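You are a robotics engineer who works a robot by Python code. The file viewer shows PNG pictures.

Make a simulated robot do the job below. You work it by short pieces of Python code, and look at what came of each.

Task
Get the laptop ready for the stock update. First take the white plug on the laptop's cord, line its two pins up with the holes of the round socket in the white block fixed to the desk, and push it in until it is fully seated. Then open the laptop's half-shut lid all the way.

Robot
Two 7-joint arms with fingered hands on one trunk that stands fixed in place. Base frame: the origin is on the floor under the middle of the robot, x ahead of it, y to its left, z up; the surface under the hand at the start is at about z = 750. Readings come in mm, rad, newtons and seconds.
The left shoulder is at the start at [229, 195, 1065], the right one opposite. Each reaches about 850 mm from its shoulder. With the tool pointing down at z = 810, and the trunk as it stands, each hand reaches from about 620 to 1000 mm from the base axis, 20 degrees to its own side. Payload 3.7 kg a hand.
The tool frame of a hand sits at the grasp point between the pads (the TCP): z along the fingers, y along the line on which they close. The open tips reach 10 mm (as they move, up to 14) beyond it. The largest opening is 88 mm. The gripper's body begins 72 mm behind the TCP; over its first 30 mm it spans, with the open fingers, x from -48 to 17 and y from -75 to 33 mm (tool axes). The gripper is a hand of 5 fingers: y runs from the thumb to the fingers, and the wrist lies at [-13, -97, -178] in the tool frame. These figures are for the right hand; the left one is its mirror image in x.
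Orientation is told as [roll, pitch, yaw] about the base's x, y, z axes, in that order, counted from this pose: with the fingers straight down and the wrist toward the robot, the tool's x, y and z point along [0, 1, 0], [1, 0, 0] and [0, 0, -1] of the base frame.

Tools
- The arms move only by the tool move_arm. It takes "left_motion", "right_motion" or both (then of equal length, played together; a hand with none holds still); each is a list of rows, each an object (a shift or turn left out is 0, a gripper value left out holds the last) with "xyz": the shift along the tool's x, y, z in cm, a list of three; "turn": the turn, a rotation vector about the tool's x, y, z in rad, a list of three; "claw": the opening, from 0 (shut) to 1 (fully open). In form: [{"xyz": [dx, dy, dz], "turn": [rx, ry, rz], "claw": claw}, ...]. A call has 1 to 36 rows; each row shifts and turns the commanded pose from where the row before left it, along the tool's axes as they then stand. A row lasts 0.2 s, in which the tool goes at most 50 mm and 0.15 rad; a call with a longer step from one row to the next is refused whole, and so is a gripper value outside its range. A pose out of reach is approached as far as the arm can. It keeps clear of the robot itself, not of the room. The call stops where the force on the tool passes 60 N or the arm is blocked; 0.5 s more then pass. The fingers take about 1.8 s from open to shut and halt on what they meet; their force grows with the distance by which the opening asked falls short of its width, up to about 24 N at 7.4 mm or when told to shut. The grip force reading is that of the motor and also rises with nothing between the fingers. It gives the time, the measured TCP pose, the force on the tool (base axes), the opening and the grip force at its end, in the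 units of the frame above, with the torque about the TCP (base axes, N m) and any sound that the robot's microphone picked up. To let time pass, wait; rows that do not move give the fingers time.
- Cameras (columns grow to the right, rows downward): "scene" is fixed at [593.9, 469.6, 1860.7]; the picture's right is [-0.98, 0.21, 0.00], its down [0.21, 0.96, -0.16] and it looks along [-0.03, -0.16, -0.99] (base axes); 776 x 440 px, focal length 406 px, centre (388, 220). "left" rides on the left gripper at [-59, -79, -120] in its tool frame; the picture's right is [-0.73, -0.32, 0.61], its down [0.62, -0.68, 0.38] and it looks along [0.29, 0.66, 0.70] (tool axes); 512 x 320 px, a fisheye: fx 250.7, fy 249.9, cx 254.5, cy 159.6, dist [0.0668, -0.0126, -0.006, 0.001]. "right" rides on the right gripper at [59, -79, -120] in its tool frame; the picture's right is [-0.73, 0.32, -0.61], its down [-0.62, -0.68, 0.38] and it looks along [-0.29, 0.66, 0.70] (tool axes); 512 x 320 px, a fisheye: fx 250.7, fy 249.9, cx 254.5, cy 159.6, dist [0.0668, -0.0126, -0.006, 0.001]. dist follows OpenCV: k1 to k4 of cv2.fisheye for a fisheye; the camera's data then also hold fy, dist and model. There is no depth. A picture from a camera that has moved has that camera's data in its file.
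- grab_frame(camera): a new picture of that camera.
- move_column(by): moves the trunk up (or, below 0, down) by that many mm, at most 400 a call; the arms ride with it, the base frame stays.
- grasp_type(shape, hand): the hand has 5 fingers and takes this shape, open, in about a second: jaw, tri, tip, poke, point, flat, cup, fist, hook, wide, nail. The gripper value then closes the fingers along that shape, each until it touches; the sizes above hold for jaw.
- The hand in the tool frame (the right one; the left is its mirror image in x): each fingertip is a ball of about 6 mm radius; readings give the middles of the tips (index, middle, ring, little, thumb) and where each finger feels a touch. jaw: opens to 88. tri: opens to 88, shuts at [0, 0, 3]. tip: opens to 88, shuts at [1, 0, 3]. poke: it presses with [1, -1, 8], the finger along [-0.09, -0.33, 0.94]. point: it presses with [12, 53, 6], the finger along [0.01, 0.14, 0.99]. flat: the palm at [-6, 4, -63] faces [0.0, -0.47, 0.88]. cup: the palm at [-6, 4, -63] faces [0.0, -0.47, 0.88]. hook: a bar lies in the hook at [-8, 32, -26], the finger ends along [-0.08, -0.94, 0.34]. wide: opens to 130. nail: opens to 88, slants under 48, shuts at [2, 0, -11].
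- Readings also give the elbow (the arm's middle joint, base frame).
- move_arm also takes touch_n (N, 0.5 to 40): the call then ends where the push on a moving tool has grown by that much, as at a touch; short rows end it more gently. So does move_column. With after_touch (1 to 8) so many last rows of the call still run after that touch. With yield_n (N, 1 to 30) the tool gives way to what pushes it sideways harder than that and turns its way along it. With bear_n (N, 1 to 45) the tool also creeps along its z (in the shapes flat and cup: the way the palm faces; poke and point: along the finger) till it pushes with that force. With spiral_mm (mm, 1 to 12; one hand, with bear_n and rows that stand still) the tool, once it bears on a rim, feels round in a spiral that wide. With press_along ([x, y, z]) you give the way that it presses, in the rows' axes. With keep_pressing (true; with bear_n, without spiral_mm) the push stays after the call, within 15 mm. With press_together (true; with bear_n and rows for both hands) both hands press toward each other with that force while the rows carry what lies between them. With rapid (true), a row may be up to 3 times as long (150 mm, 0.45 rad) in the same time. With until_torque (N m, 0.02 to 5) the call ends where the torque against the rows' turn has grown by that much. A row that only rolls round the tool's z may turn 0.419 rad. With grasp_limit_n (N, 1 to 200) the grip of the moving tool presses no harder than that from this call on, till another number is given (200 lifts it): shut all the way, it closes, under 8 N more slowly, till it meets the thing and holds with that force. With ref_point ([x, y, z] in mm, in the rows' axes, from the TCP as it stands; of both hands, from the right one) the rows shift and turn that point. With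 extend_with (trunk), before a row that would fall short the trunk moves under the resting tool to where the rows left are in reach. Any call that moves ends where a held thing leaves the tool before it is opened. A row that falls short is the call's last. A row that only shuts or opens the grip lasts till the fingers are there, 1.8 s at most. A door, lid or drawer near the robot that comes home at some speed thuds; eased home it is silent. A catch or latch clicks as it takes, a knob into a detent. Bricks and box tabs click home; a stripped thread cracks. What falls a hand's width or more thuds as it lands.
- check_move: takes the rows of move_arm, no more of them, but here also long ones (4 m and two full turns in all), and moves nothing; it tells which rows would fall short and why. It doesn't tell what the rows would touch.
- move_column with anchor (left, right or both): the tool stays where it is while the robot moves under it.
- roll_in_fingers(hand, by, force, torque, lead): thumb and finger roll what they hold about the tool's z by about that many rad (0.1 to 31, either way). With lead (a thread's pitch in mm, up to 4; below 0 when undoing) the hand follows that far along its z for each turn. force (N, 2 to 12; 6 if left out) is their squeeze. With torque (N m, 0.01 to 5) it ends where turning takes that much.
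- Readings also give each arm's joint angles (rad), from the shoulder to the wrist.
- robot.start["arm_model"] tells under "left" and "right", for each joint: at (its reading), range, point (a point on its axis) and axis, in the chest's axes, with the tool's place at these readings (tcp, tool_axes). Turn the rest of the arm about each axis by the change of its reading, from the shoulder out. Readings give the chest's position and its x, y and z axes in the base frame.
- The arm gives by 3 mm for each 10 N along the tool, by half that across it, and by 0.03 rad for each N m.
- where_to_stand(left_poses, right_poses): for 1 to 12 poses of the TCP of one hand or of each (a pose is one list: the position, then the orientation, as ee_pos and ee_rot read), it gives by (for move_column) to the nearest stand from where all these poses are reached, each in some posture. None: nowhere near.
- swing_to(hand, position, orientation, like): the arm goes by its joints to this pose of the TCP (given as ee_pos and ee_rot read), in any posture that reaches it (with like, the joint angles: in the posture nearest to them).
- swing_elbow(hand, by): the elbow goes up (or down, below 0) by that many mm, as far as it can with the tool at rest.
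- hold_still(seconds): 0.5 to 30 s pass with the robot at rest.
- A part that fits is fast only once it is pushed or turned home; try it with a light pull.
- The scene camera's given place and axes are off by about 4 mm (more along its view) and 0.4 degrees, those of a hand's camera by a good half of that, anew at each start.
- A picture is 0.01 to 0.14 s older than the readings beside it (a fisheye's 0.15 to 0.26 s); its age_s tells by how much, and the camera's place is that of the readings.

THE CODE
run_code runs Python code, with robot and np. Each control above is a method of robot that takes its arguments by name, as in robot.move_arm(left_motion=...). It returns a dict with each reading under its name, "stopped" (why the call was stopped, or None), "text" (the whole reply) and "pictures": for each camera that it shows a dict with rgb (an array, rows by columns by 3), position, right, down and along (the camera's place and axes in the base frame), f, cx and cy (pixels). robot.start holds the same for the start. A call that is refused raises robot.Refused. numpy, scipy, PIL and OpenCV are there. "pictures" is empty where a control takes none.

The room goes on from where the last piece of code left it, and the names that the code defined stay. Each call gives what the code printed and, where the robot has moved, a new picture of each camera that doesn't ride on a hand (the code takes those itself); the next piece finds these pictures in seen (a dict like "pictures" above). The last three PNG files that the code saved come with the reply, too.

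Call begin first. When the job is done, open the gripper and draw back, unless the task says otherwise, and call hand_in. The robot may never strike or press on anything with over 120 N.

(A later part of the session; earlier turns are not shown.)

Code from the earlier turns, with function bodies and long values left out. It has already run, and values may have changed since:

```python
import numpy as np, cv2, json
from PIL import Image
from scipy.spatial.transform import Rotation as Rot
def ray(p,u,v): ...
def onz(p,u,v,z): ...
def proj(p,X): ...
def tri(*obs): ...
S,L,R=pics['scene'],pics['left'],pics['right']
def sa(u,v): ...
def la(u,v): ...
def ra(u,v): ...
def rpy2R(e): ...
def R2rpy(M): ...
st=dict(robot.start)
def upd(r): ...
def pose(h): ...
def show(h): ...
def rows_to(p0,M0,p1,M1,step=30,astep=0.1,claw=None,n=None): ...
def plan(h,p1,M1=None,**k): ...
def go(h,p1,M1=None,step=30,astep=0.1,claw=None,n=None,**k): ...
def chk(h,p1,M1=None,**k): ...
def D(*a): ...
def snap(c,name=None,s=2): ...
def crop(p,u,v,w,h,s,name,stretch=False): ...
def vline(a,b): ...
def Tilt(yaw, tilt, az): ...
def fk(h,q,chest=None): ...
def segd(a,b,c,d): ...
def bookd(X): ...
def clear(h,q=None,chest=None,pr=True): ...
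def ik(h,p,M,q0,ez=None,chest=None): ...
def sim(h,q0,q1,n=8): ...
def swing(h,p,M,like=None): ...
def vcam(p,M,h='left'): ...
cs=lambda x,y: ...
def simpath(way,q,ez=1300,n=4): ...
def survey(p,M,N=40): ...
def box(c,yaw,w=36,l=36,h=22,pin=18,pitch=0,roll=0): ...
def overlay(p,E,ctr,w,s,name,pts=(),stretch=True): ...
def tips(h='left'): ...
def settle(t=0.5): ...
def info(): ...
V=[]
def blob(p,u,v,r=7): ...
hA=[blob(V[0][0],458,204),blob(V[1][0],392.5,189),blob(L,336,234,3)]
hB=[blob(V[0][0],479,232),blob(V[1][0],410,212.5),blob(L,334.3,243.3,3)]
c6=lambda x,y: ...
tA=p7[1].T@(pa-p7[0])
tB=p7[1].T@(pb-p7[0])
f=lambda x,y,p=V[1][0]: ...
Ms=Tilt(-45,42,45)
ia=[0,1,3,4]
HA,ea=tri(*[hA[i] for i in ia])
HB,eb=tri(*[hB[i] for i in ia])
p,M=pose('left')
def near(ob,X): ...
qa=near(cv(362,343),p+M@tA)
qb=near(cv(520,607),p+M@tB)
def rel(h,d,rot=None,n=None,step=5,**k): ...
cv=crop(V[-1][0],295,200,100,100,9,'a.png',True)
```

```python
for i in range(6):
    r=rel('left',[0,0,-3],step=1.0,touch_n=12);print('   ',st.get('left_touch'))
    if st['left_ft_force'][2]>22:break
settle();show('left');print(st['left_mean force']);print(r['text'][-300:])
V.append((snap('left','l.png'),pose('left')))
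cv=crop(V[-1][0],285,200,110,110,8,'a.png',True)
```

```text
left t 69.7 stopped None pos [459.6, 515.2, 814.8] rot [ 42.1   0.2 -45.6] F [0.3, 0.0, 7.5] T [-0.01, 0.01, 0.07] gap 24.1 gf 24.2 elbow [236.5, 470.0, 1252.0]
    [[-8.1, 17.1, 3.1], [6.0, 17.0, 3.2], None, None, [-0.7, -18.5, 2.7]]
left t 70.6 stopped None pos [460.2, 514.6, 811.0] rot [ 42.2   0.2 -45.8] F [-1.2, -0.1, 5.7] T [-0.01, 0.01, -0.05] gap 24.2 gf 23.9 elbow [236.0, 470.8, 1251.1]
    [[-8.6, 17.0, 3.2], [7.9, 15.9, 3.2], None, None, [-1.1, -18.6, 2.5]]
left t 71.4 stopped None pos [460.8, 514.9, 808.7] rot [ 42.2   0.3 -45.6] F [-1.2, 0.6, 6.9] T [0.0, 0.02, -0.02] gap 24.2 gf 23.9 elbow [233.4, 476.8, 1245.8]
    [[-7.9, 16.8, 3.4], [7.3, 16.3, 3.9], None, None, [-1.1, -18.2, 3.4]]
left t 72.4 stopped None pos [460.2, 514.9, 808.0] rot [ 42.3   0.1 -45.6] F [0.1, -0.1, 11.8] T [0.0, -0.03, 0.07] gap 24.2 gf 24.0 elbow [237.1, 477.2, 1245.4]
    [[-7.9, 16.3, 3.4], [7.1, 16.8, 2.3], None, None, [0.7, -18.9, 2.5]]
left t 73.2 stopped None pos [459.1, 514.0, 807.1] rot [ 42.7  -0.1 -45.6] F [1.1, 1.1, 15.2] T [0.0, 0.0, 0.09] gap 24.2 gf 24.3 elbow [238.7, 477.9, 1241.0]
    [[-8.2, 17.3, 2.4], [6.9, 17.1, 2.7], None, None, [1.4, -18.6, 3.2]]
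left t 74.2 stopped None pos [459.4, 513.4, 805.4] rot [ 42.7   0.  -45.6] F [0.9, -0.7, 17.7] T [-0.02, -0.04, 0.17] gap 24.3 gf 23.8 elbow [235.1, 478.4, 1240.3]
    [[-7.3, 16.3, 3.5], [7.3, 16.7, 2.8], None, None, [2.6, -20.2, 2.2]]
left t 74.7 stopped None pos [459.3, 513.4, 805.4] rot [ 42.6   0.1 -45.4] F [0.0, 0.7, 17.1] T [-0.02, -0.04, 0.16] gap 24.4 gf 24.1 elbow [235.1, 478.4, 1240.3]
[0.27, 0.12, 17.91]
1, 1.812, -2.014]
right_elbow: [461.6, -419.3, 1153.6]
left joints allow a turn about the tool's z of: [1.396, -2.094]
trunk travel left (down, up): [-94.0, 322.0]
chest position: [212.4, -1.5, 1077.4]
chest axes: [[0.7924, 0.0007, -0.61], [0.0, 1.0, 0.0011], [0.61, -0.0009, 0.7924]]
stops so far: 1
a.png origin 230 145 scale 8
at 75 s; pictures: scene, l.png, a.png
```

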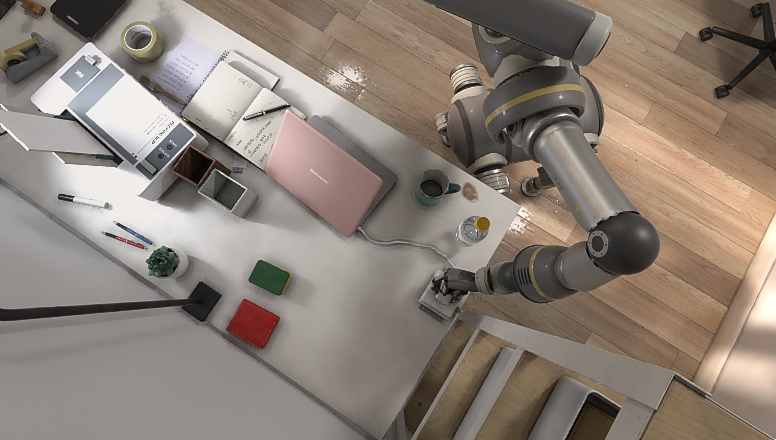

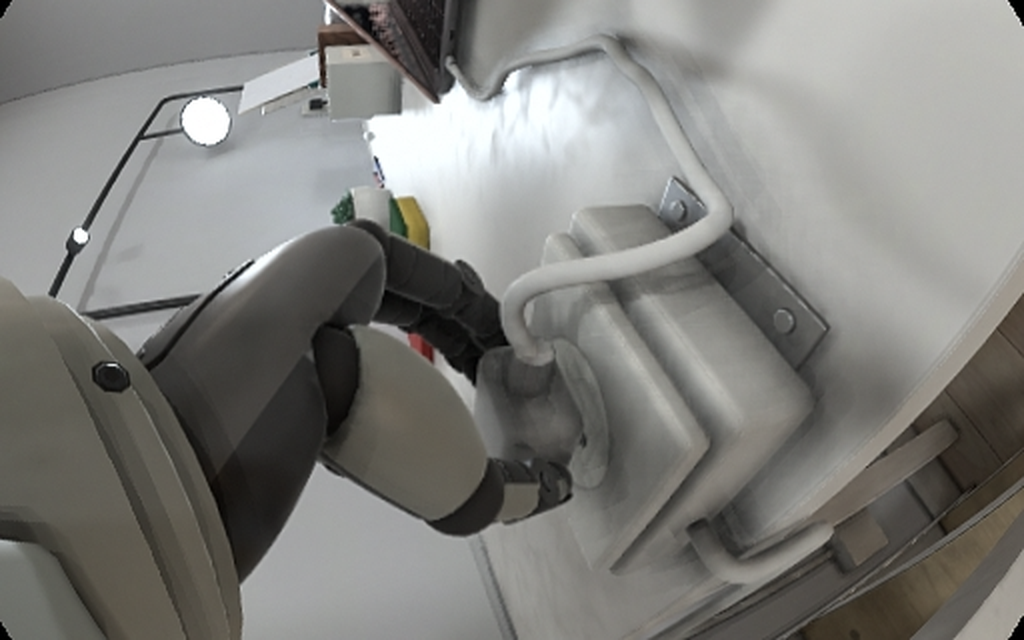

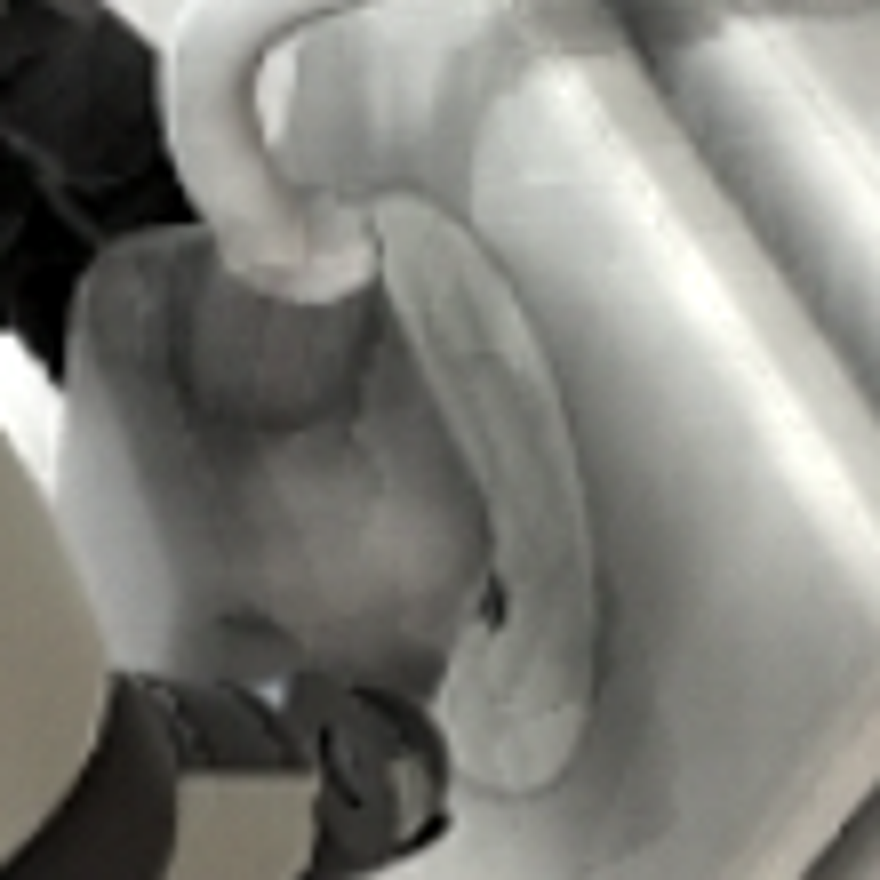

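```python
rel('left',[0,0,4],step=2);
r=upd(robot.move_arm(left_motion=[{'claw':0.65},{}]));show('left')
settle();V.append((snap('left'),pose('left')))
cv=crop(V[-1][0],280,200,120,120,8,'a.png',True)
r=rel('left',[0,0,42],step=8,touch_n=5);info();settle()
V.append((snap('left','l.png'),pose('left')))
u,v=proj(V[-1][0],[457,515.7,803]);cw=crop(V[-1][0],int(u),int(v),120,120,8,'b.png',True)
```

```text
left t 75.4 stopped None pos [459.7, 513.9, 805.1] rot [ 42.5   0.  -45.4] F [1.0, 0.1, 10.6] T [0.03, -0.03, 0.15] gap 24.4 gf 23.5 elbow [237.2, 477.0, 1244.1]
left t 78.2 stopped None pos [459.9, 513.8, 805.7] rot [ 42.5   0.  -45.4] F [-0.9, -0.2, 0.1] T [0.0, -0.01, -0.02] gap 59.4 gf 0.1 elbow [233.0, 479.2, 1243.4]
a.png origin 220 140 scale 8
left t 80.9 stopped None pos [460.1, 513.8, 843.1] rot [ 42.1  -0.2 -45.4] F [0.6, 0.2, 0.2] T [0.01, -0.01, -0.02] gap 59.4 gf 0.1 elbow [231.3, 452.7, 1276.0]
   q [0.686, 2.342, -1.283, 2.243, 1.592, 0.696, -0.831] {'book': 84, 'bottle': 126, 'elbow': array([ 231.,  454., 1276.]), 'wrist': array([313., 506., 983.])}
b.png origin 259 138 scale 8
at 81 s; pictures: scene, a.png, l.png, b.png
```

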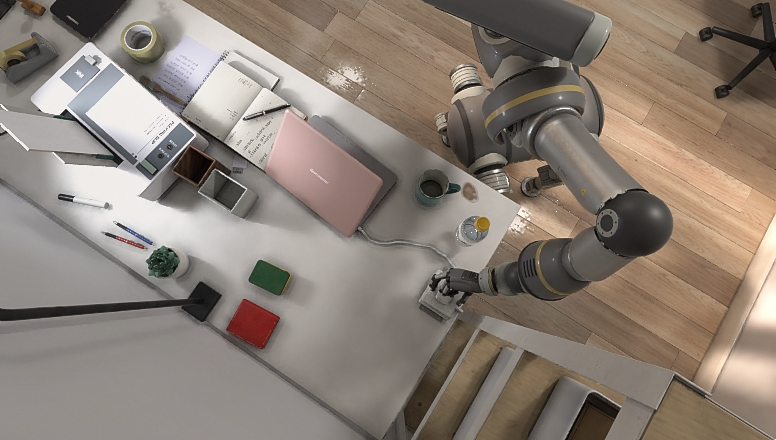

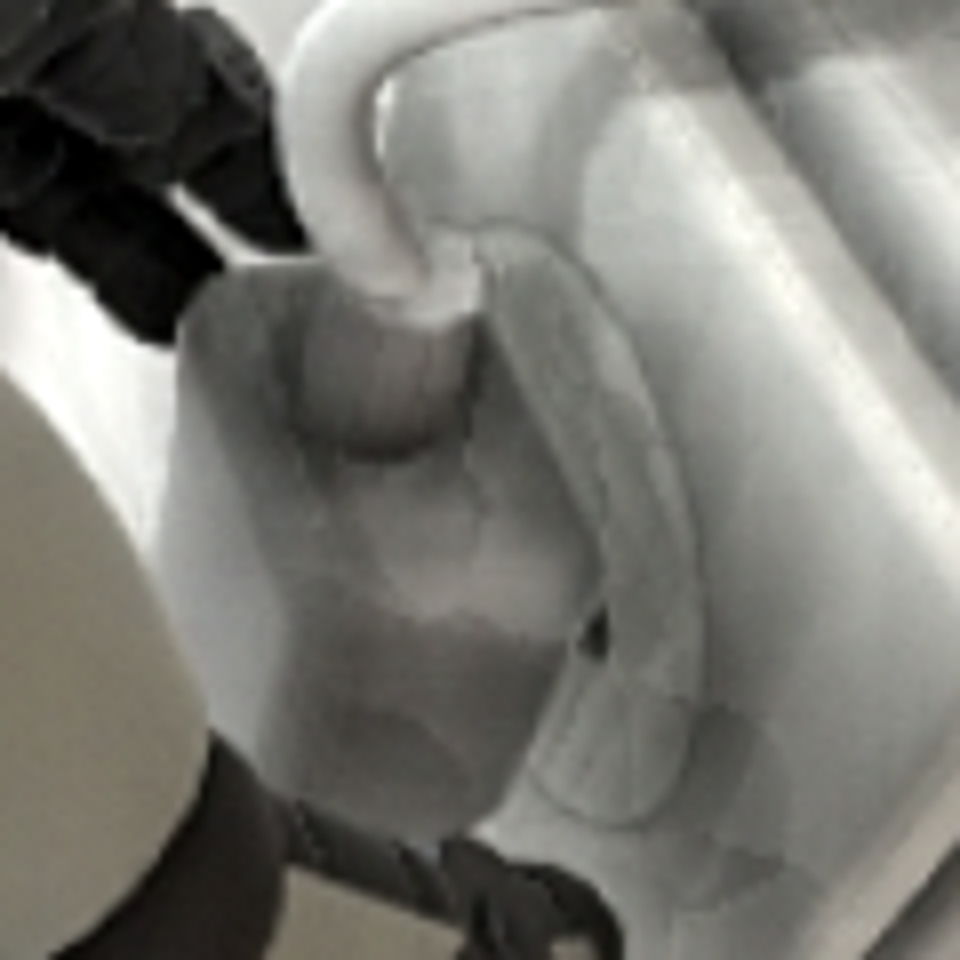

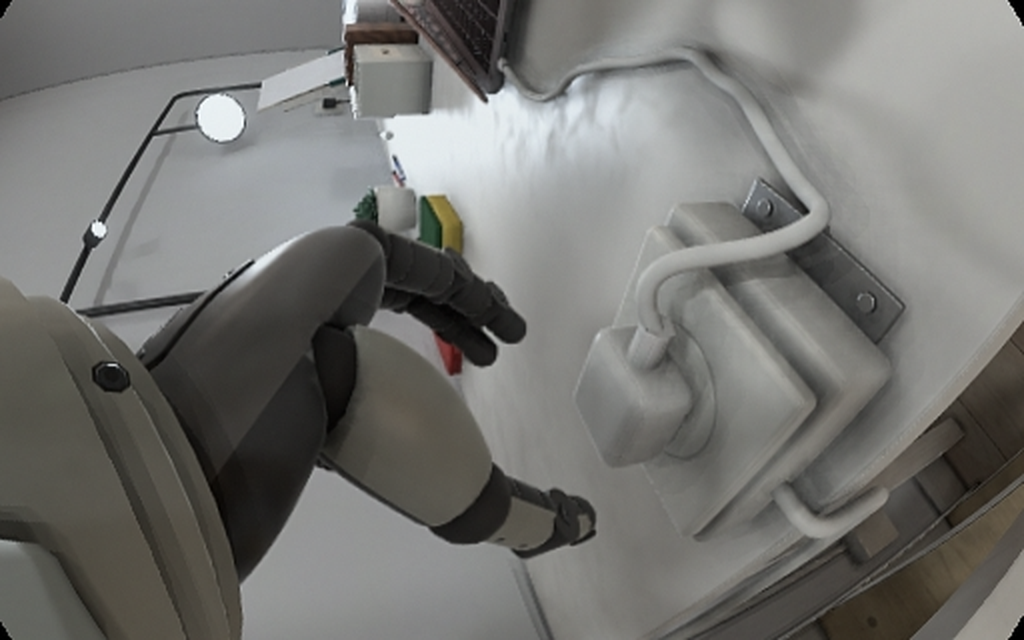

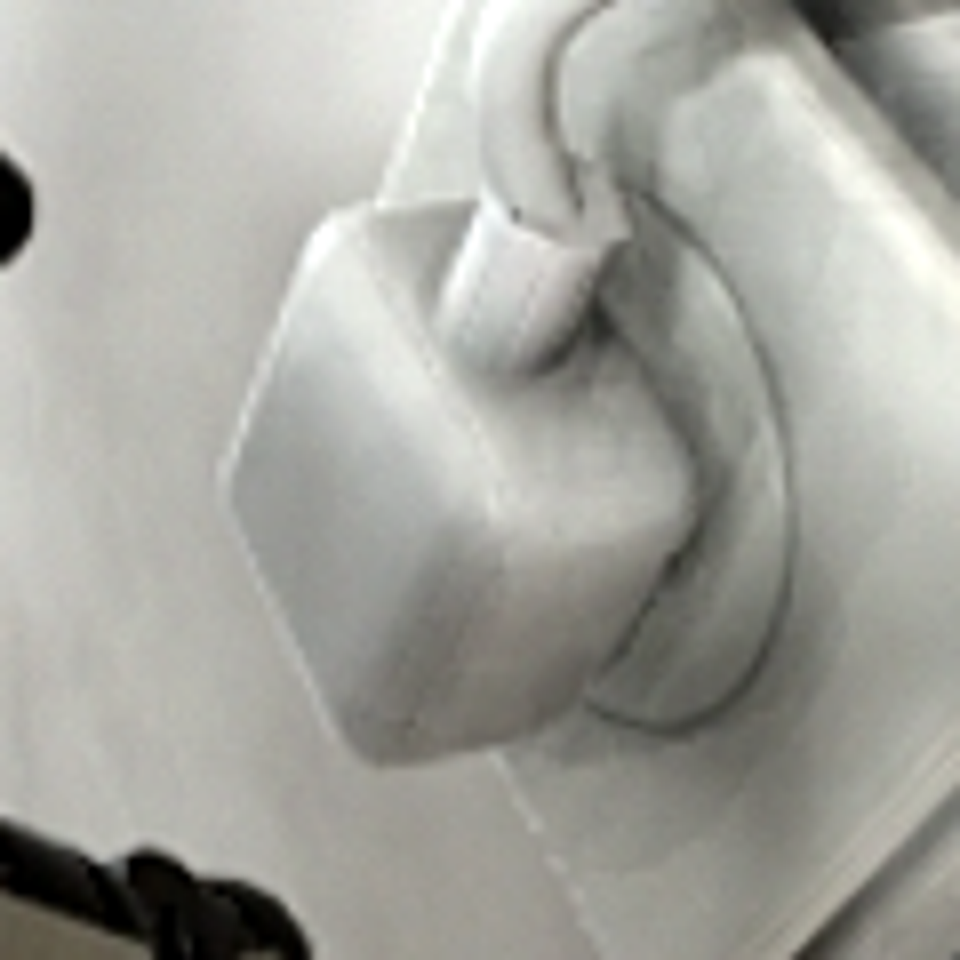

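```python
Vb=V[-1]
rel('left',[0,0,5]);
r=upd(robot.move_arm(left_motion=[{'claw':0.0},{},{}]));show('left');print(st['left_fingertips']);print(tips().round(1))
ims=[overlay(Vb[0],box(np.array([457,515.7,z]),45),[457,515.7,803],110,5,None)[0] for z in (804,810)]
Image.fromarray(np.hstack(ims)).save('a.png')
snap('left','l.png');
```

```text
left t 82.0 stopped None pos [459.7, 515.3, 848.4] rot [ 42.1  -0.2 -45.5] F [0.2, -0.2, 0.3] T [0.0, 0.0, 0.0] gap 59.4 gf 0.0 elbow [232.9, 447.6, 1279.9]
left t 85.1 stopped None pos [459.8, 515.4, 848.1] rot [ 42.1  -0.2 -45.4] F [0.3, 0.3, -0.9] T [-0.01, -0.01, -0.01] gap 0.1 gf 23.9 elbow [232.9, 447.6, 1279.9]
[[-7.1, 1.7, 3.5], [7.9, 0.2, 1.7], [20.8, -5.8, -49.0], [30.2, -6.8, -54.2], [-0.5, 0.4, 0.1]]
[[458.9 512.1 840.8]
 [464.9 520.2 852.1]
 [443.2 507.5 898.4]
 [445.  510.7 908.5]
 [459.9 514.9 847.7]]
None origin 264 143 s 5
None origin 264 143 s 5
at 85 s; pictures: scene, a.png, l.png
```

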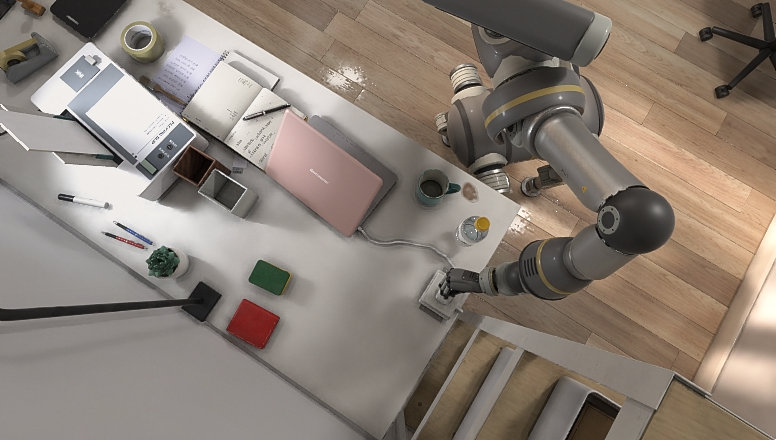

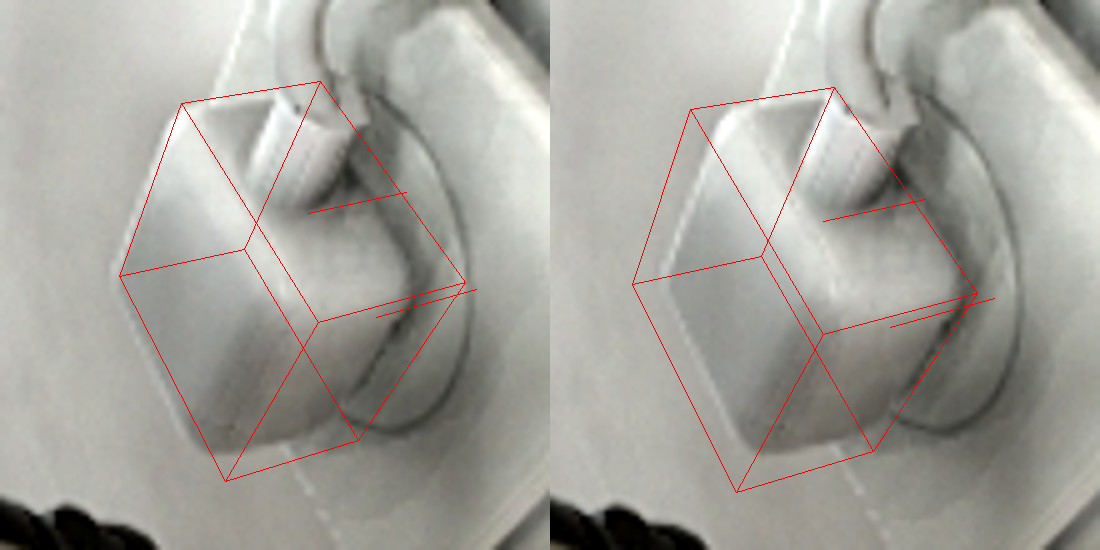

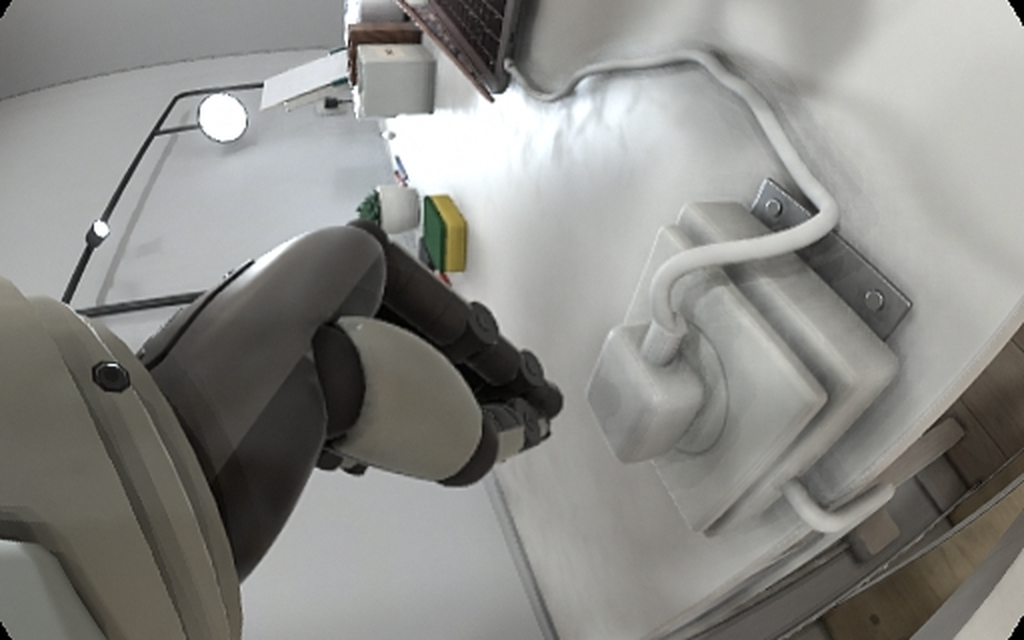

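```python
rel('left',[-1.2,4,-8]);settle();print(tips()[0].round(1))
r=rel('left',[0,0,-16],step=2,touch_n=3);settle();print('touch',tips()[0].round(1),st['left_mean force'],st.get('left_touch'))
for i in range(9):
    r=upd(robot.move_arm(left_motion=[{'xyz':[float(x) for x in pose('left')[1].T@np.array([0,0,-0.1])]}]*2+[{},{},{}]))
    print(st['left_ee_pos'],st['left_mean force'],tips()[0].round(1),st['left_fingertips'][0],st.get('left_touch'),[l for l in r['text'].split('\n') if 'sound' in l or 'heard' in l or 'click' in l],r['stopped'])
    if st['left_ft_force'][2]>30 or r['stopped']:break
V.append((snap('left','l.png'),pose('left')))
u,v=proj(V[-1][0],[457,515.7,803]);cw=crop(V[-1][0],int(u),int(v),120,120,8,'b.png',True)
```

```text
left t 86.0 stopped None pos [457.6, 518.7, 841.4] rot [ 42.1  -0.2 -45.5] F [-0.8, -0.8, 0.0] T [0.01, 0.01, -0.02] gap 0.1 gf 24.0 elbow [232.6, 452.1, 1274.5]
[455.  516.5 835.5]
left t 88.4 stopped stopped in row 7 (left hand): the force on the tool changed by as much as was asked; the commanded pose now lies on the row's line, as far along as the tool got pos [458.7, 519.1, 831.9] rot [ 42.2  -0.1 -45.5] F [-0.3, -0.9, 0.8] T [-0.01, 0.0, 0.0] gap 0.1 gf 23.6 elbow [233.8, 467.0, 1264.0]
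touch [456.3 515.7 825. ] [-0.29, 0.15, 0.4] [[-6.9, 16.3, 2.6], [8.0, 17.1, 2.6], None, None, [1.7, -19.2, 1.6]]
[459.0, 517.5, 832.1] [1.12, 0.05, 4.81] [455.6 515.6 826.3] [-6.7, -1.1, 1.8] [[-6.9, 16.3, 2.6], [8.0, 17.1, 2.6], None, None, [1.7, -19.2, 1.6]] [] None
[458.8, 517.1, 831.9] [1.69, 0.09, 7.1] [455.4 515.3 826.1] [-6.7, -1.1, 1.8] [[-6.9, 16.3, 2.6], [8.0, 17.1, 2.6], None, None, [1.7, -19.2, 1.6]] [] None
[458.9, 517.1, 830.4] [1.03, -0.52, 11.17] [455.4 515.8 824.6] [-6.4, -1.5, 2.0] [[-6.9, 16.3, 2.6], [8.0, 17.1, 2.6], None, None, [1.7, -19.2, 1.6]] [] None
[459.0, 516.8, 829.9] [1.59, -0.32, 14.17] [455.3 516.9 824.4] [-5.6, -2.7, 2.3] [[-7.4, -0.4, 3.2], None, None, None, None] [] None
[458.8, 517.7, 831.0] [2.4, -0.54, 17.45] [454.2 517.3 826.2] [-5.9, -2.9, 1.1] [[-6.6, -2.0, 2.7], None, None, None, None] [] None
[458.5, 516.7, 827.9] [1.84, 1.26, 18.75] [453.2 517.2 822.7] [-6.1, -4.1, 1.5] [[-6.4, -2.8, 1.5], None, None, None, None] [] None
[458.6, 516.4, 827.5] [3.55, 1.27, 20.97] [453.3 516.9 822.2] [-6.1, -4.1, 1.5] [[-7.7, -3.5, 3.5], None, None, None, None] [] None
[460.0, 517.1, 827.1] [2.91, -0.31, 23.05] [454.7 517.6 821.8] [-6.1, -4.1, 1.5] [[-6.2, -2.7, 2.0], None, None, None, None] [] None
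[457.9, 516.2, 824.7] [4.21, -1.15, 24.88] [452.6 516.7 819.4] [-6.1, -4.1, 1.5] [[-6.8, -2.9, 2.4], None, None, None, None] ['heard: snap'] None
b.png origin 234 139 scale 8
at 99 s; pictures: scene, l.png, b.png
```

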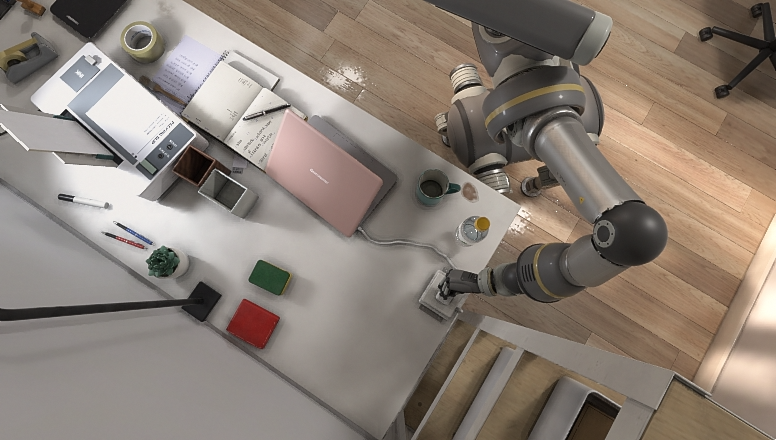

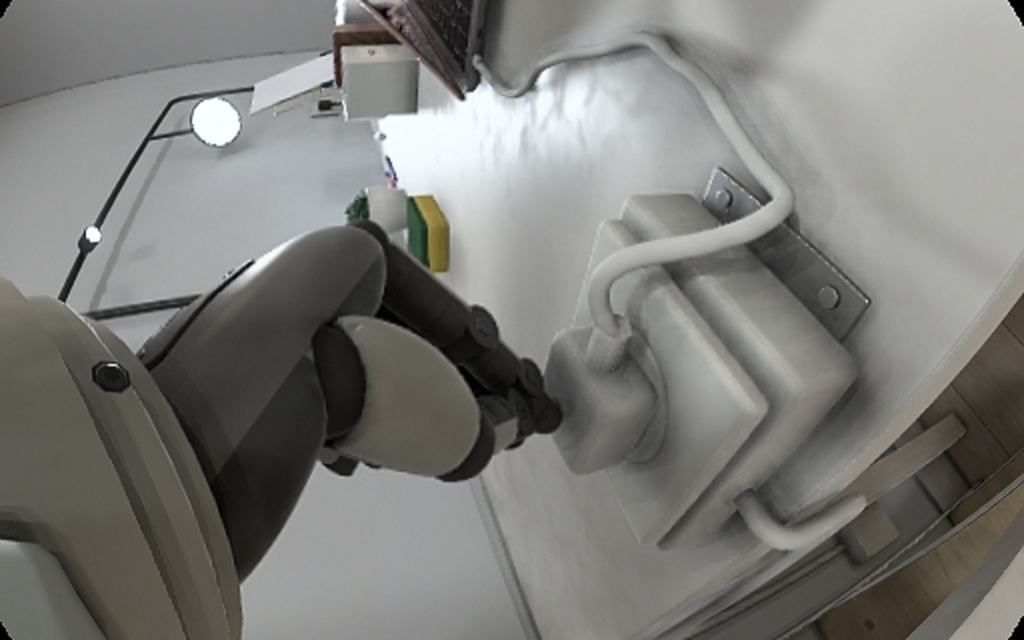

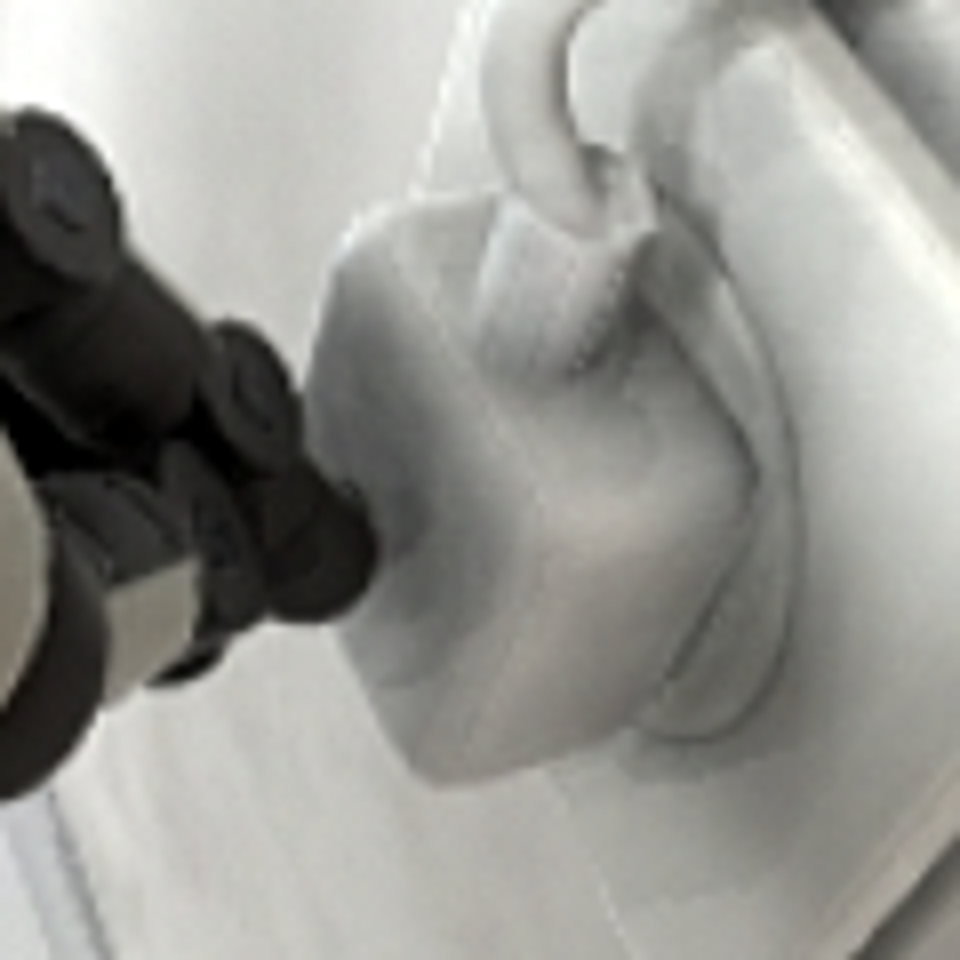

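```python
def heard(r):return [l for l in r['text'].split('\n') if 'heard' in l or 'leant' in l]
for i in range(4):
    r=upd(robot.move_arm(left_motion=[{'xyz':[float(x) for x in pose('left')[1].T@np.array([0,0,-0.1])]}]*2+[{},{},{}]))
    print(st['left_ee_pos'],st['left_mean force'],tips()[0].round(1),st['left_fingertips'][0],st.get('left_touch'),heard(r),r['stopped'])
    if st['left_ft_force'][2]>35 or r['stopped']:break
Vp=snap('left')
u,v=proj(Vp,[457,515.7,803]);cw=crop(Vp,int(u),int(v),120,120,8,'a.png',True)
r=upd(robot.move_arm(left_motion=[{'xyz':[float(x) for x in pose('left')[1].T@np.array([0,0,0.5])]}]*8));show('left');print(heard(r))
settle();go('left',Vb[1][0],Vb[1][1],step=8);settle();show('left')
V.append((snap('left'),pose('left')))
ims=[overlay(p,[],[457,515.7,803],110,5,None)[0] for p in (Vb[0],V[-1][0])]
Image.fromarray(np.hstack(ims)).save('b.png')
```

```text
[459.1, 515.4, 826.0] [6.48, 2.08, 28.68] [452.7 516.  822.6] [-5.4, -4.9, -0.4] [[-6.7, -3.7, 3.0], None, None, None, None] [] None
[459.4, 515.4, 825.8] [6.06, -0.73, 31.79] [453.  516.  822.4] [-5.4, -4.9, -0.4] [[-6.7, -4.8, 2.7], None, None, None, None] [] None
[461.6, 515.8, 823.6] [5.11, -1.42, 33.21] [455.2 516.4 820.2] [-5.4, -4.9, -0.4] [[-7.0, -3.2, 3.3], None, None, None, None] [] None
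[461.7, 514.9, 823.9] [6.52, -3.03, 37.95] [455.3 515.9 820. ] [-5.5, -5.2, 0.2] [[-6.6, -5.3, 1.7], None, None, None, None] [] None
a.png origin 231 142 scale 8
left t 105.8 stopped None pos [455.8, 518.4, 843.8] rot [ 41.9   0.  -45.5] F [-0.6, -0.4, -0.6] T [0.0, 0.03, -0.04] gap 0.1 gf 23.7 elbow [230.2, 453.2, 1276.9]
[]
left t 107.5 stopped None pos [461.1, 512.1, 844.7] rot [ 42.2  -0.4 -45.6] F [-0.1, 0.2, -0.5] T [0.03, 0.02, 0.0] gap 0.1 gf 24.4 elbow [231.8, 451.1, 1275.8]
left t 108.0 stopped None pos [461.1, 512.2, 844.7] rot [ 42.2  -0.4 -45.6] F [0.7, 0.7, -0.7] T [0.0, -0.01, 0.0] gap 0.1 gf 23.9 elbow [231.8, 451.1, 1275.8]
None origin 264 143 s 5
None origin 268 142 s 5
at 108 s; pictures: scene, a.png, b.png
```

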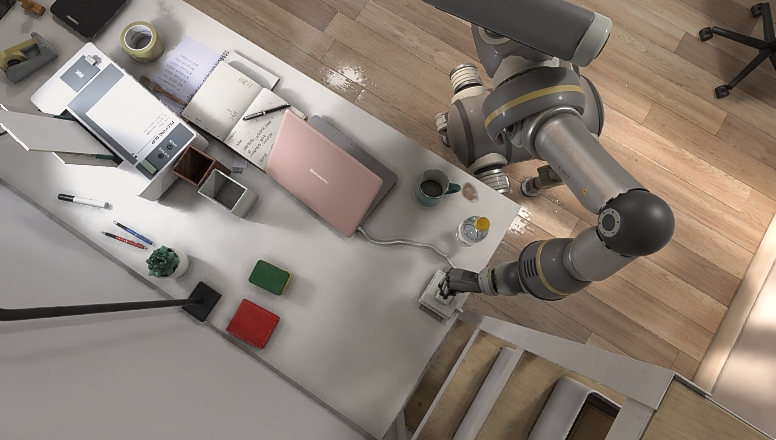

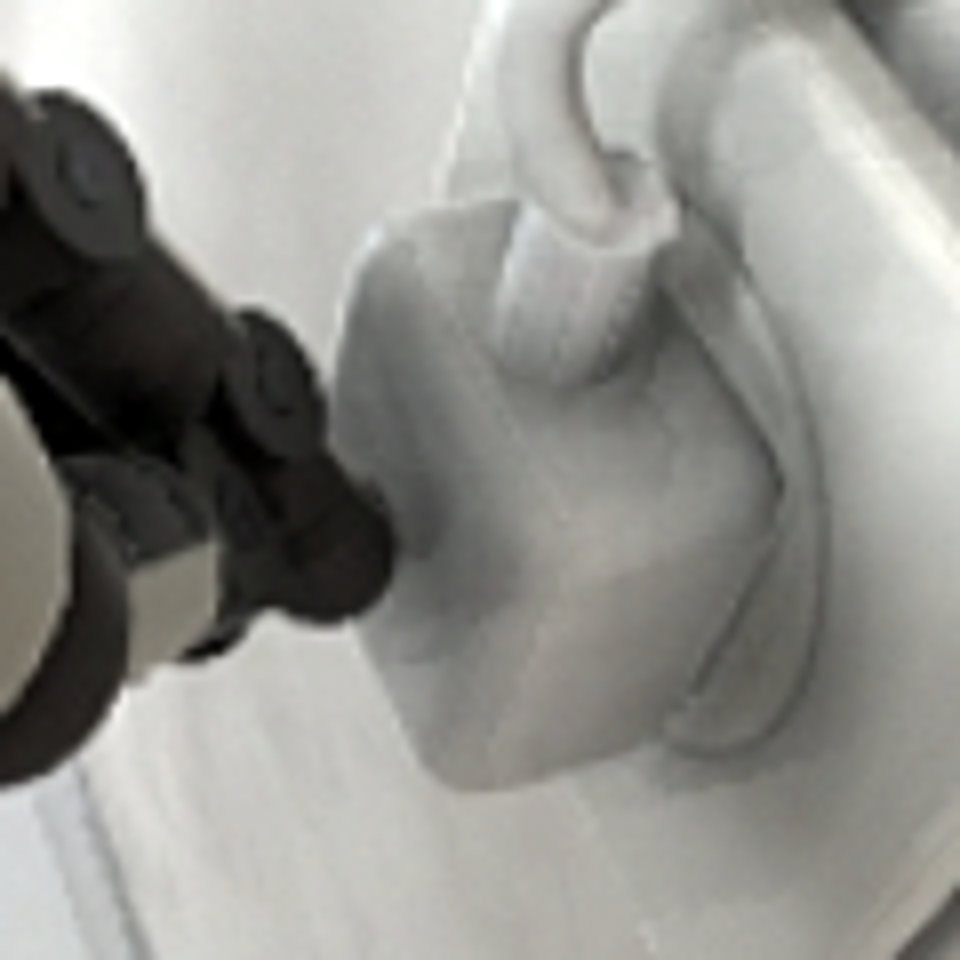

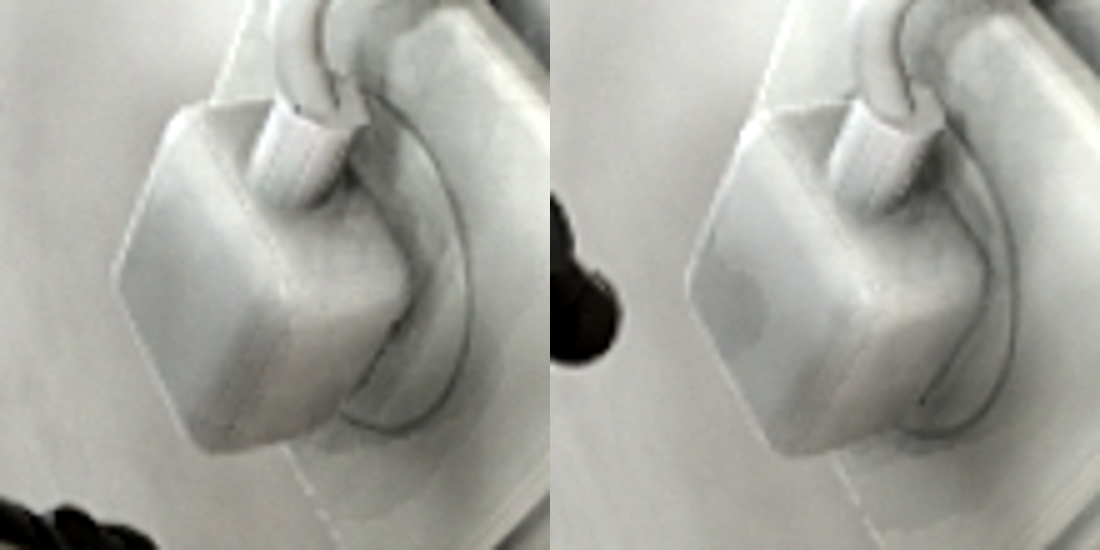

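```python
go('left',[462,513,880],None,step=12,touch_n=6);info()
for p in [[500,508,890],[545,500,900],[590,488,915]]:
    r=go('left',p,Ms,step=15,touch_n=6);info()
    if r['stopped']:break
    if clear('left',pr=False)['book']<100 and p[0]>520:
        upd(robot.swing_elbow(hand='left',by=30));info()
q=np.array(st['left_joint angles'])
for M in [Tilt(-45,42,45),Tilt(-45,15,45),Tilt(-60,15,30),Tilt(-20,10,45)]:
    p=[610,440,1000];qq,e=ik('left',p,M,q,1280);print(round(e,1),qq.round(2),clear('left',qq,pr=False),proj(vcam(p,M),[[668,314,771],[507,181,767],[554,223,913],[780,407,913]]).round().tolist())
```

```text
left t 109.8 stopped None pos [463.4, 513.1, 880.7] rot [ 42.3  -0.3 -45.6] F [0.0, 0.3, -0.2] T [-0.01, -0.03, 0.0] gap 0.1 gf 23.8 elbow [225.1, 428.8, 1303.1]
   q [0.707, 2.457, -1.271, 2.271, 1.518, 0.693, -0.7] {'book': 86, 'bottle': 126, 'elbow': array([ 226.,  427., 1305.]), 'wrist': array([ 315.,  505., 1020.])}
left t 111.8 stopped None pos [499.9, 508.5, 891.5] rot [ 42.    0.2 -45. ] F [-1.0, 0.0, 0.5] T [0.0, 0.0, -0.01] gap 0.1 gf 24.3 elbow [203.4, 438.0, 1291.6]
   q [0.81, 2.414, -1.147, 2.248, 1.555, 0.48, -0.674] {'book': 92, 'bottle': 131, 'elbow': array([ 206.,  437., 1295.]), 'wrist': array([ 354.,  500., 1032.])}
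left t 114.1 stopped None pos [543.7, 501.0, 897.3] rot [ 42.    0.1 -45. ] F [-0.8, -0.3, 0.7] T [0.03, 0.01, 0.01] gap 0.1 gf 24.4 elbow [221.1, 445.0, 1286.9]
   q [0.768, 2.372, -0.976, 2.208, 1.684, 0.372, -0.714] {'book': 101, 'bottle': 140, 'elbow': array([ 221.,  444., 1288.]), 'wrist': array([ 398.,  491., 1040.])}
left t 116.5 stopped None pos [589.8, 488.4, 915.3] rot [ 42.    0.2 -45. ] F [1.1, -0.4, -0.1] T [0.0, 0.0, 0.02] gap 0.1 gf 23.8 elbow [242.6, 443.9, 1287.6]
   q [0.688, 2.363, -0.782, 2.152, 1.805, 0.279, -0.724] {'book': 114, 'bottle': 162, 'elbow': array([ 244.,  443., 1288.]), 'wrist': array([ 445.,  480., 1057.])}
0.0 [ 0.96  2.33 -0.58  2.21  1.53 -0.14 -0.35] {'book': 144, 'bottle': 210, 'elbow': array([ 189.,  448., 1280.]), 'wrist': array([ 464.,  431., 1141.])} [[396.0, 63.0], [461.0, -84.0], [350.0, -95.0], [274.0, 152.0]]
0.0 [ 0.78  2.3  -0.44  1.89  2.78 -0.61 -1.27] {'book': 110, 'bottle': 239, 'elbow': array([ 229.,  451., 1280.]), 'wrist': array([ 518.,  485., 1175.])} [[365.0, 129.0], [463.0, 32.0], [396.0, -8.0], [234.0, 172.0]]
0.1 [ 0.75  2.23 -0.39  1.78  2.86 -0.81 -1.56] {'book': 93, 'bottle': 234, 'elbow': array([ 240.,  464., 1263.]), 'wrist': array([ 532.,  507., 1175.])} [[346.0, 143.0], [417.0, 33.0], [349.0, 6.0], [228.0, 204.0]]
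0.0 [ 0.85  2.31 -0.46  2.    2.4  -0.43 -0.52] {'book': 122, 'bottle': 240, 'elbow': array([ 214.,  451., 1280.]), 'wrist': array([ 502.,  463., 1170.])} [[401.0, 141.0], [541.0, 96.0], [495.0, 30.0], [258.0, 133.0]]
at 116 s; pictures: scene
```

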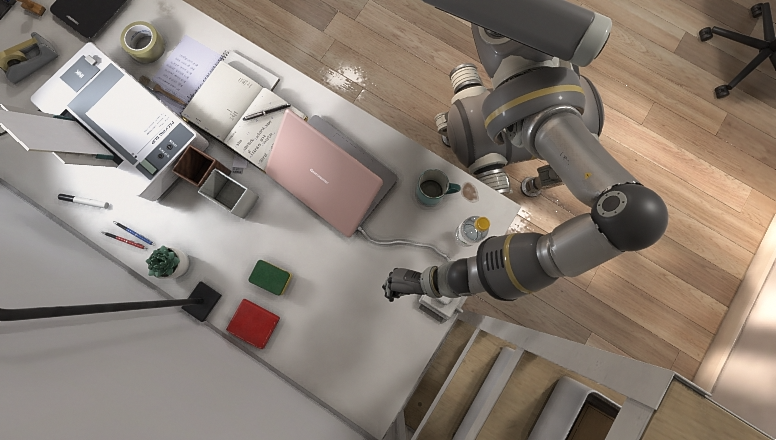

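```python
Mp=Tilt(-25,8,45)
chk('left',[610,440,1040],Mp)
r=upd(robot.move_arm(left_motion=[{'claw':1.0}]))
go('left',[600,460,980],Tilt(-35,25,45),step=20,astep=0.07);info()
go('left',[610,440,1040],Mp,step=20,astep=0.07);info()
settle();LA=snap('left','l.png');SA=snap('scene');RA=snap('right','r.png')
```

```text
every row is in reach
left fingertips at the last pose, as now bent (base frame): [[605.0, 436.0, 1039.0], [613.0, 448.0, 1040.0], [609.0, 455.0, 1098.0], [613.0, 464.0, 1103.0], [612.0, 439.0, 1041.0]]
left t 123.2 stopped None pos [600.0, 458.8, 981.0] rot [ 24.6  -4.6 -35.7] F [-0.3, 0.3, 0.1] T [-0.01, 0.02, 0.01] gap 81.7 gf 0.0 elbow [248.9, 390.6, 1336.0]
   q [0.672, 2.569, -0.672, 2.073, 0.843, 0.316, 0.761] {'book': 139, 'bottle': 224, 'elbow': array([ 249.,  390., 1335.]), 'wrist': array([ 474.,  473., 1140.])}
left t 124.7 stopped None pos [611.2, 439.9, 1041.6] rot [  7.7  -2.4 -25. ] F [-0.9, -0.1, 0.2] T [-0.02, 0.04, 0.0] gap 81.7 gf 0.0 elbow [245.1, 389.7, 1341.7]
   q [0.707, 2.569, -0.51, 1.888, 0.066, 0.55, 1.929] {'book': 145, 'bottle': 246, 'elbow': array([ 242.,  387., 1338.]), 'wrist': array([ 511.,  474., 1215.])}
at 126 s; pictures: scene, l.png, r.png
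```

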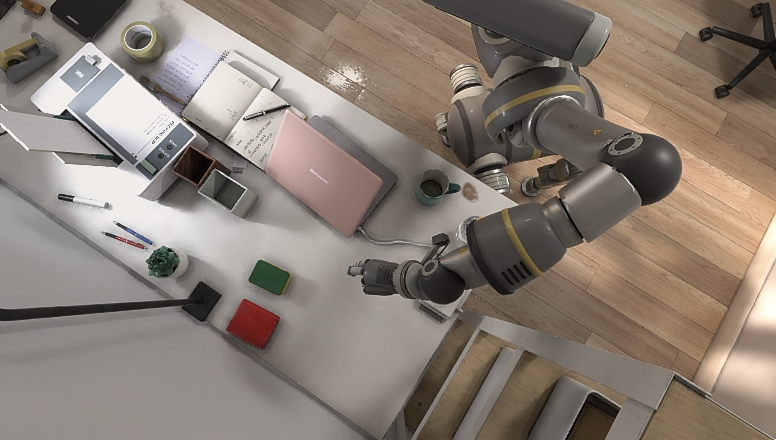

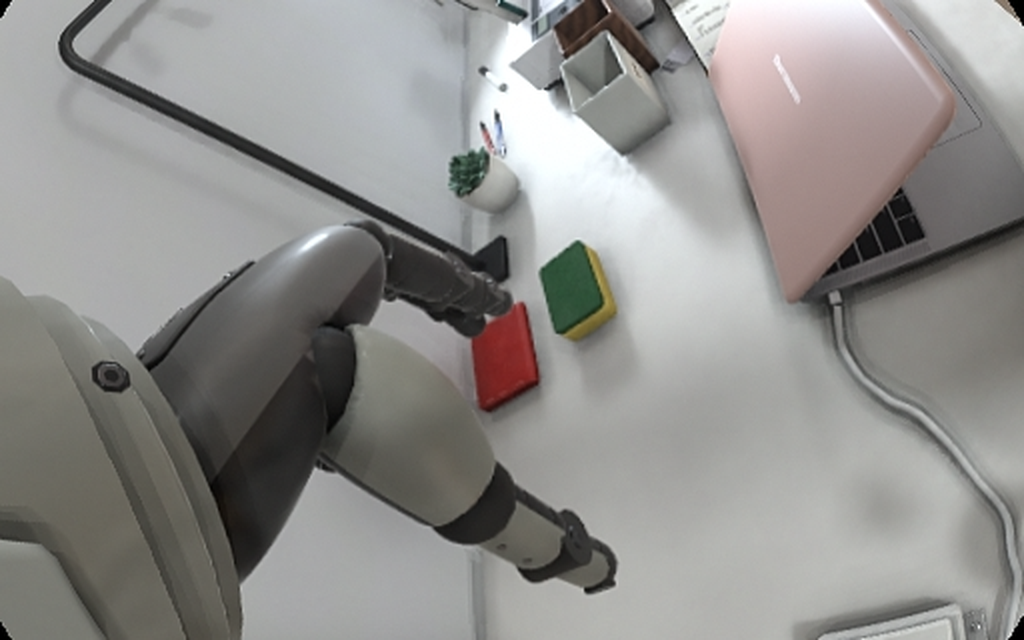

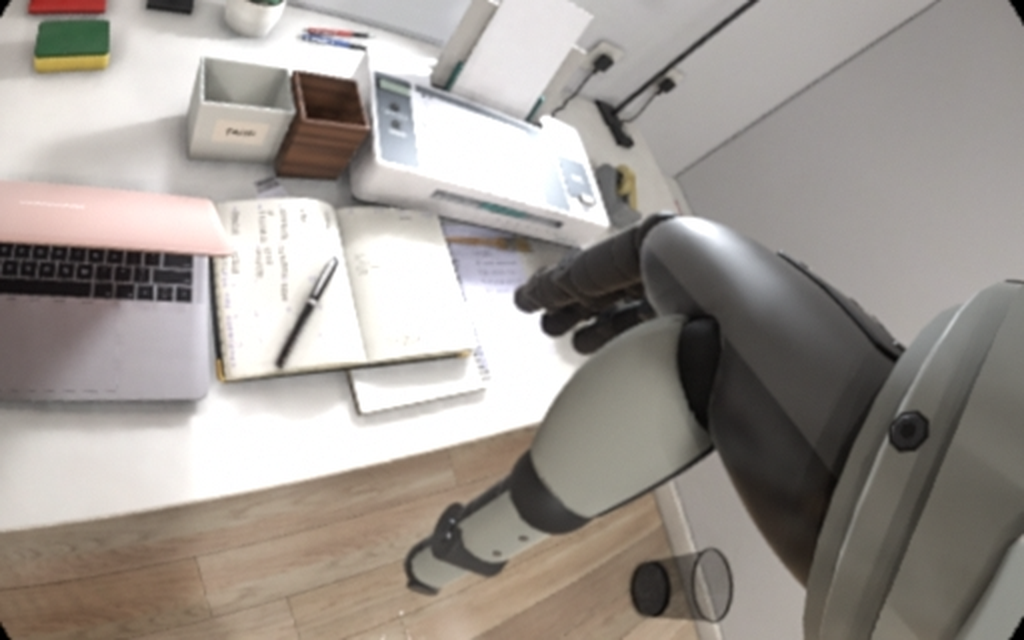

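```python
h2=lambda p:(lambda x,y:(p,(x+.5)/2-.5,(y+.5)/2-.5))
A_=h2(LA);B_=h2(RA)
TL=tri(sa(489,365),la(826,165),ra(161,286),A_(954,100));TR=tri(sa(201,146),ra(474,305),B_(232,252))
HL=tri(sa(387,531),la(721,235),ra(164,226),A_(792,301));HR=tri(sa(135,335),B_(208,199),A_(710,68))
print(TL,TR,HL,HR,sep='\n')
S2=h2(S)
print('holder',tri(S2(432,337),B_(292,113),A_(607,30)),tri(S2(496,376),B_(203,102),A_(623,70)),tri(S2(466,424),B_(203,58),A_(574,112)))
lat=(TR[0]-TL[0]);lat[2]=0;W=np.linalg.norm(lat);lat/=W;bk=np.array([-lat[1],lat[0],0]);print(W,lat,bk,np.degrees(np.arctan2(bk[1],bk[0])))
loc=lambda X:np.array([(X-HL[0])@bk,(X-HL[0])@lat,X[2]]).round(1)
for n,X in dict(TL=TL[0],TR=TR[0],HR=HR[0],hold1=tri(S2(432,337),B_(292,113),A_(607,30))[0],hold2=tri(S2(496,376),B_(203,102),A_(623,70))[0],bfl=np.array([507.1,180.7,766.7]),bfr=np.array([698.1,-50.2,764.8])).items():print(n,loc(X))
crop(LA,420,120,130,130,7,'a.png',True)
crop(L,385,100,130,130,7,'b.png',True)
```

```text
(array([554.9, 222.7, 914.4]), [1.6, 2.2, 1.4, 3.5])
(array([748.7,  -8.4, 913.5]), [2.8, 4.1, 2.9])
(array([668.6, 314.6, 770.7]), [1.3, 2.7, 3.3, 0.4])
(array([861.1,  85.9, 771.3]), [1.6, 0.8, 2.1])
holder (array([967.3,  78.7, 845.4]), [1.1, 1.5, 1.0]) (array([895.3, 147.9, 848.5]), [2.9, 1.9, 2.4]) (array([944.2, 200.4, 845.1]), [3.6, 2.9, 2.3])
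301.6051226355415 [ 0.64256203 -0.76623367  0.        ] [0.76623367 0.64256203 0.        ] 39.98313003754262
TL [-146.2   -2.6  914.4]
TR [-146.2  299.   913.5]
HR [5.000e-01 2.989e+02 7.713e+02]
hold1 [ 77.3 372.7 845.4]
hold2 [ 66.6 273.4 848.5]
bfl [-209.8   -1.2  766.7]
bfr [-211.8  298.5  764.8]
a.png origin 355 55 scale 7
b.png origin 320 35 scale 7
at 126 s; pictures: a.png, b.png
```

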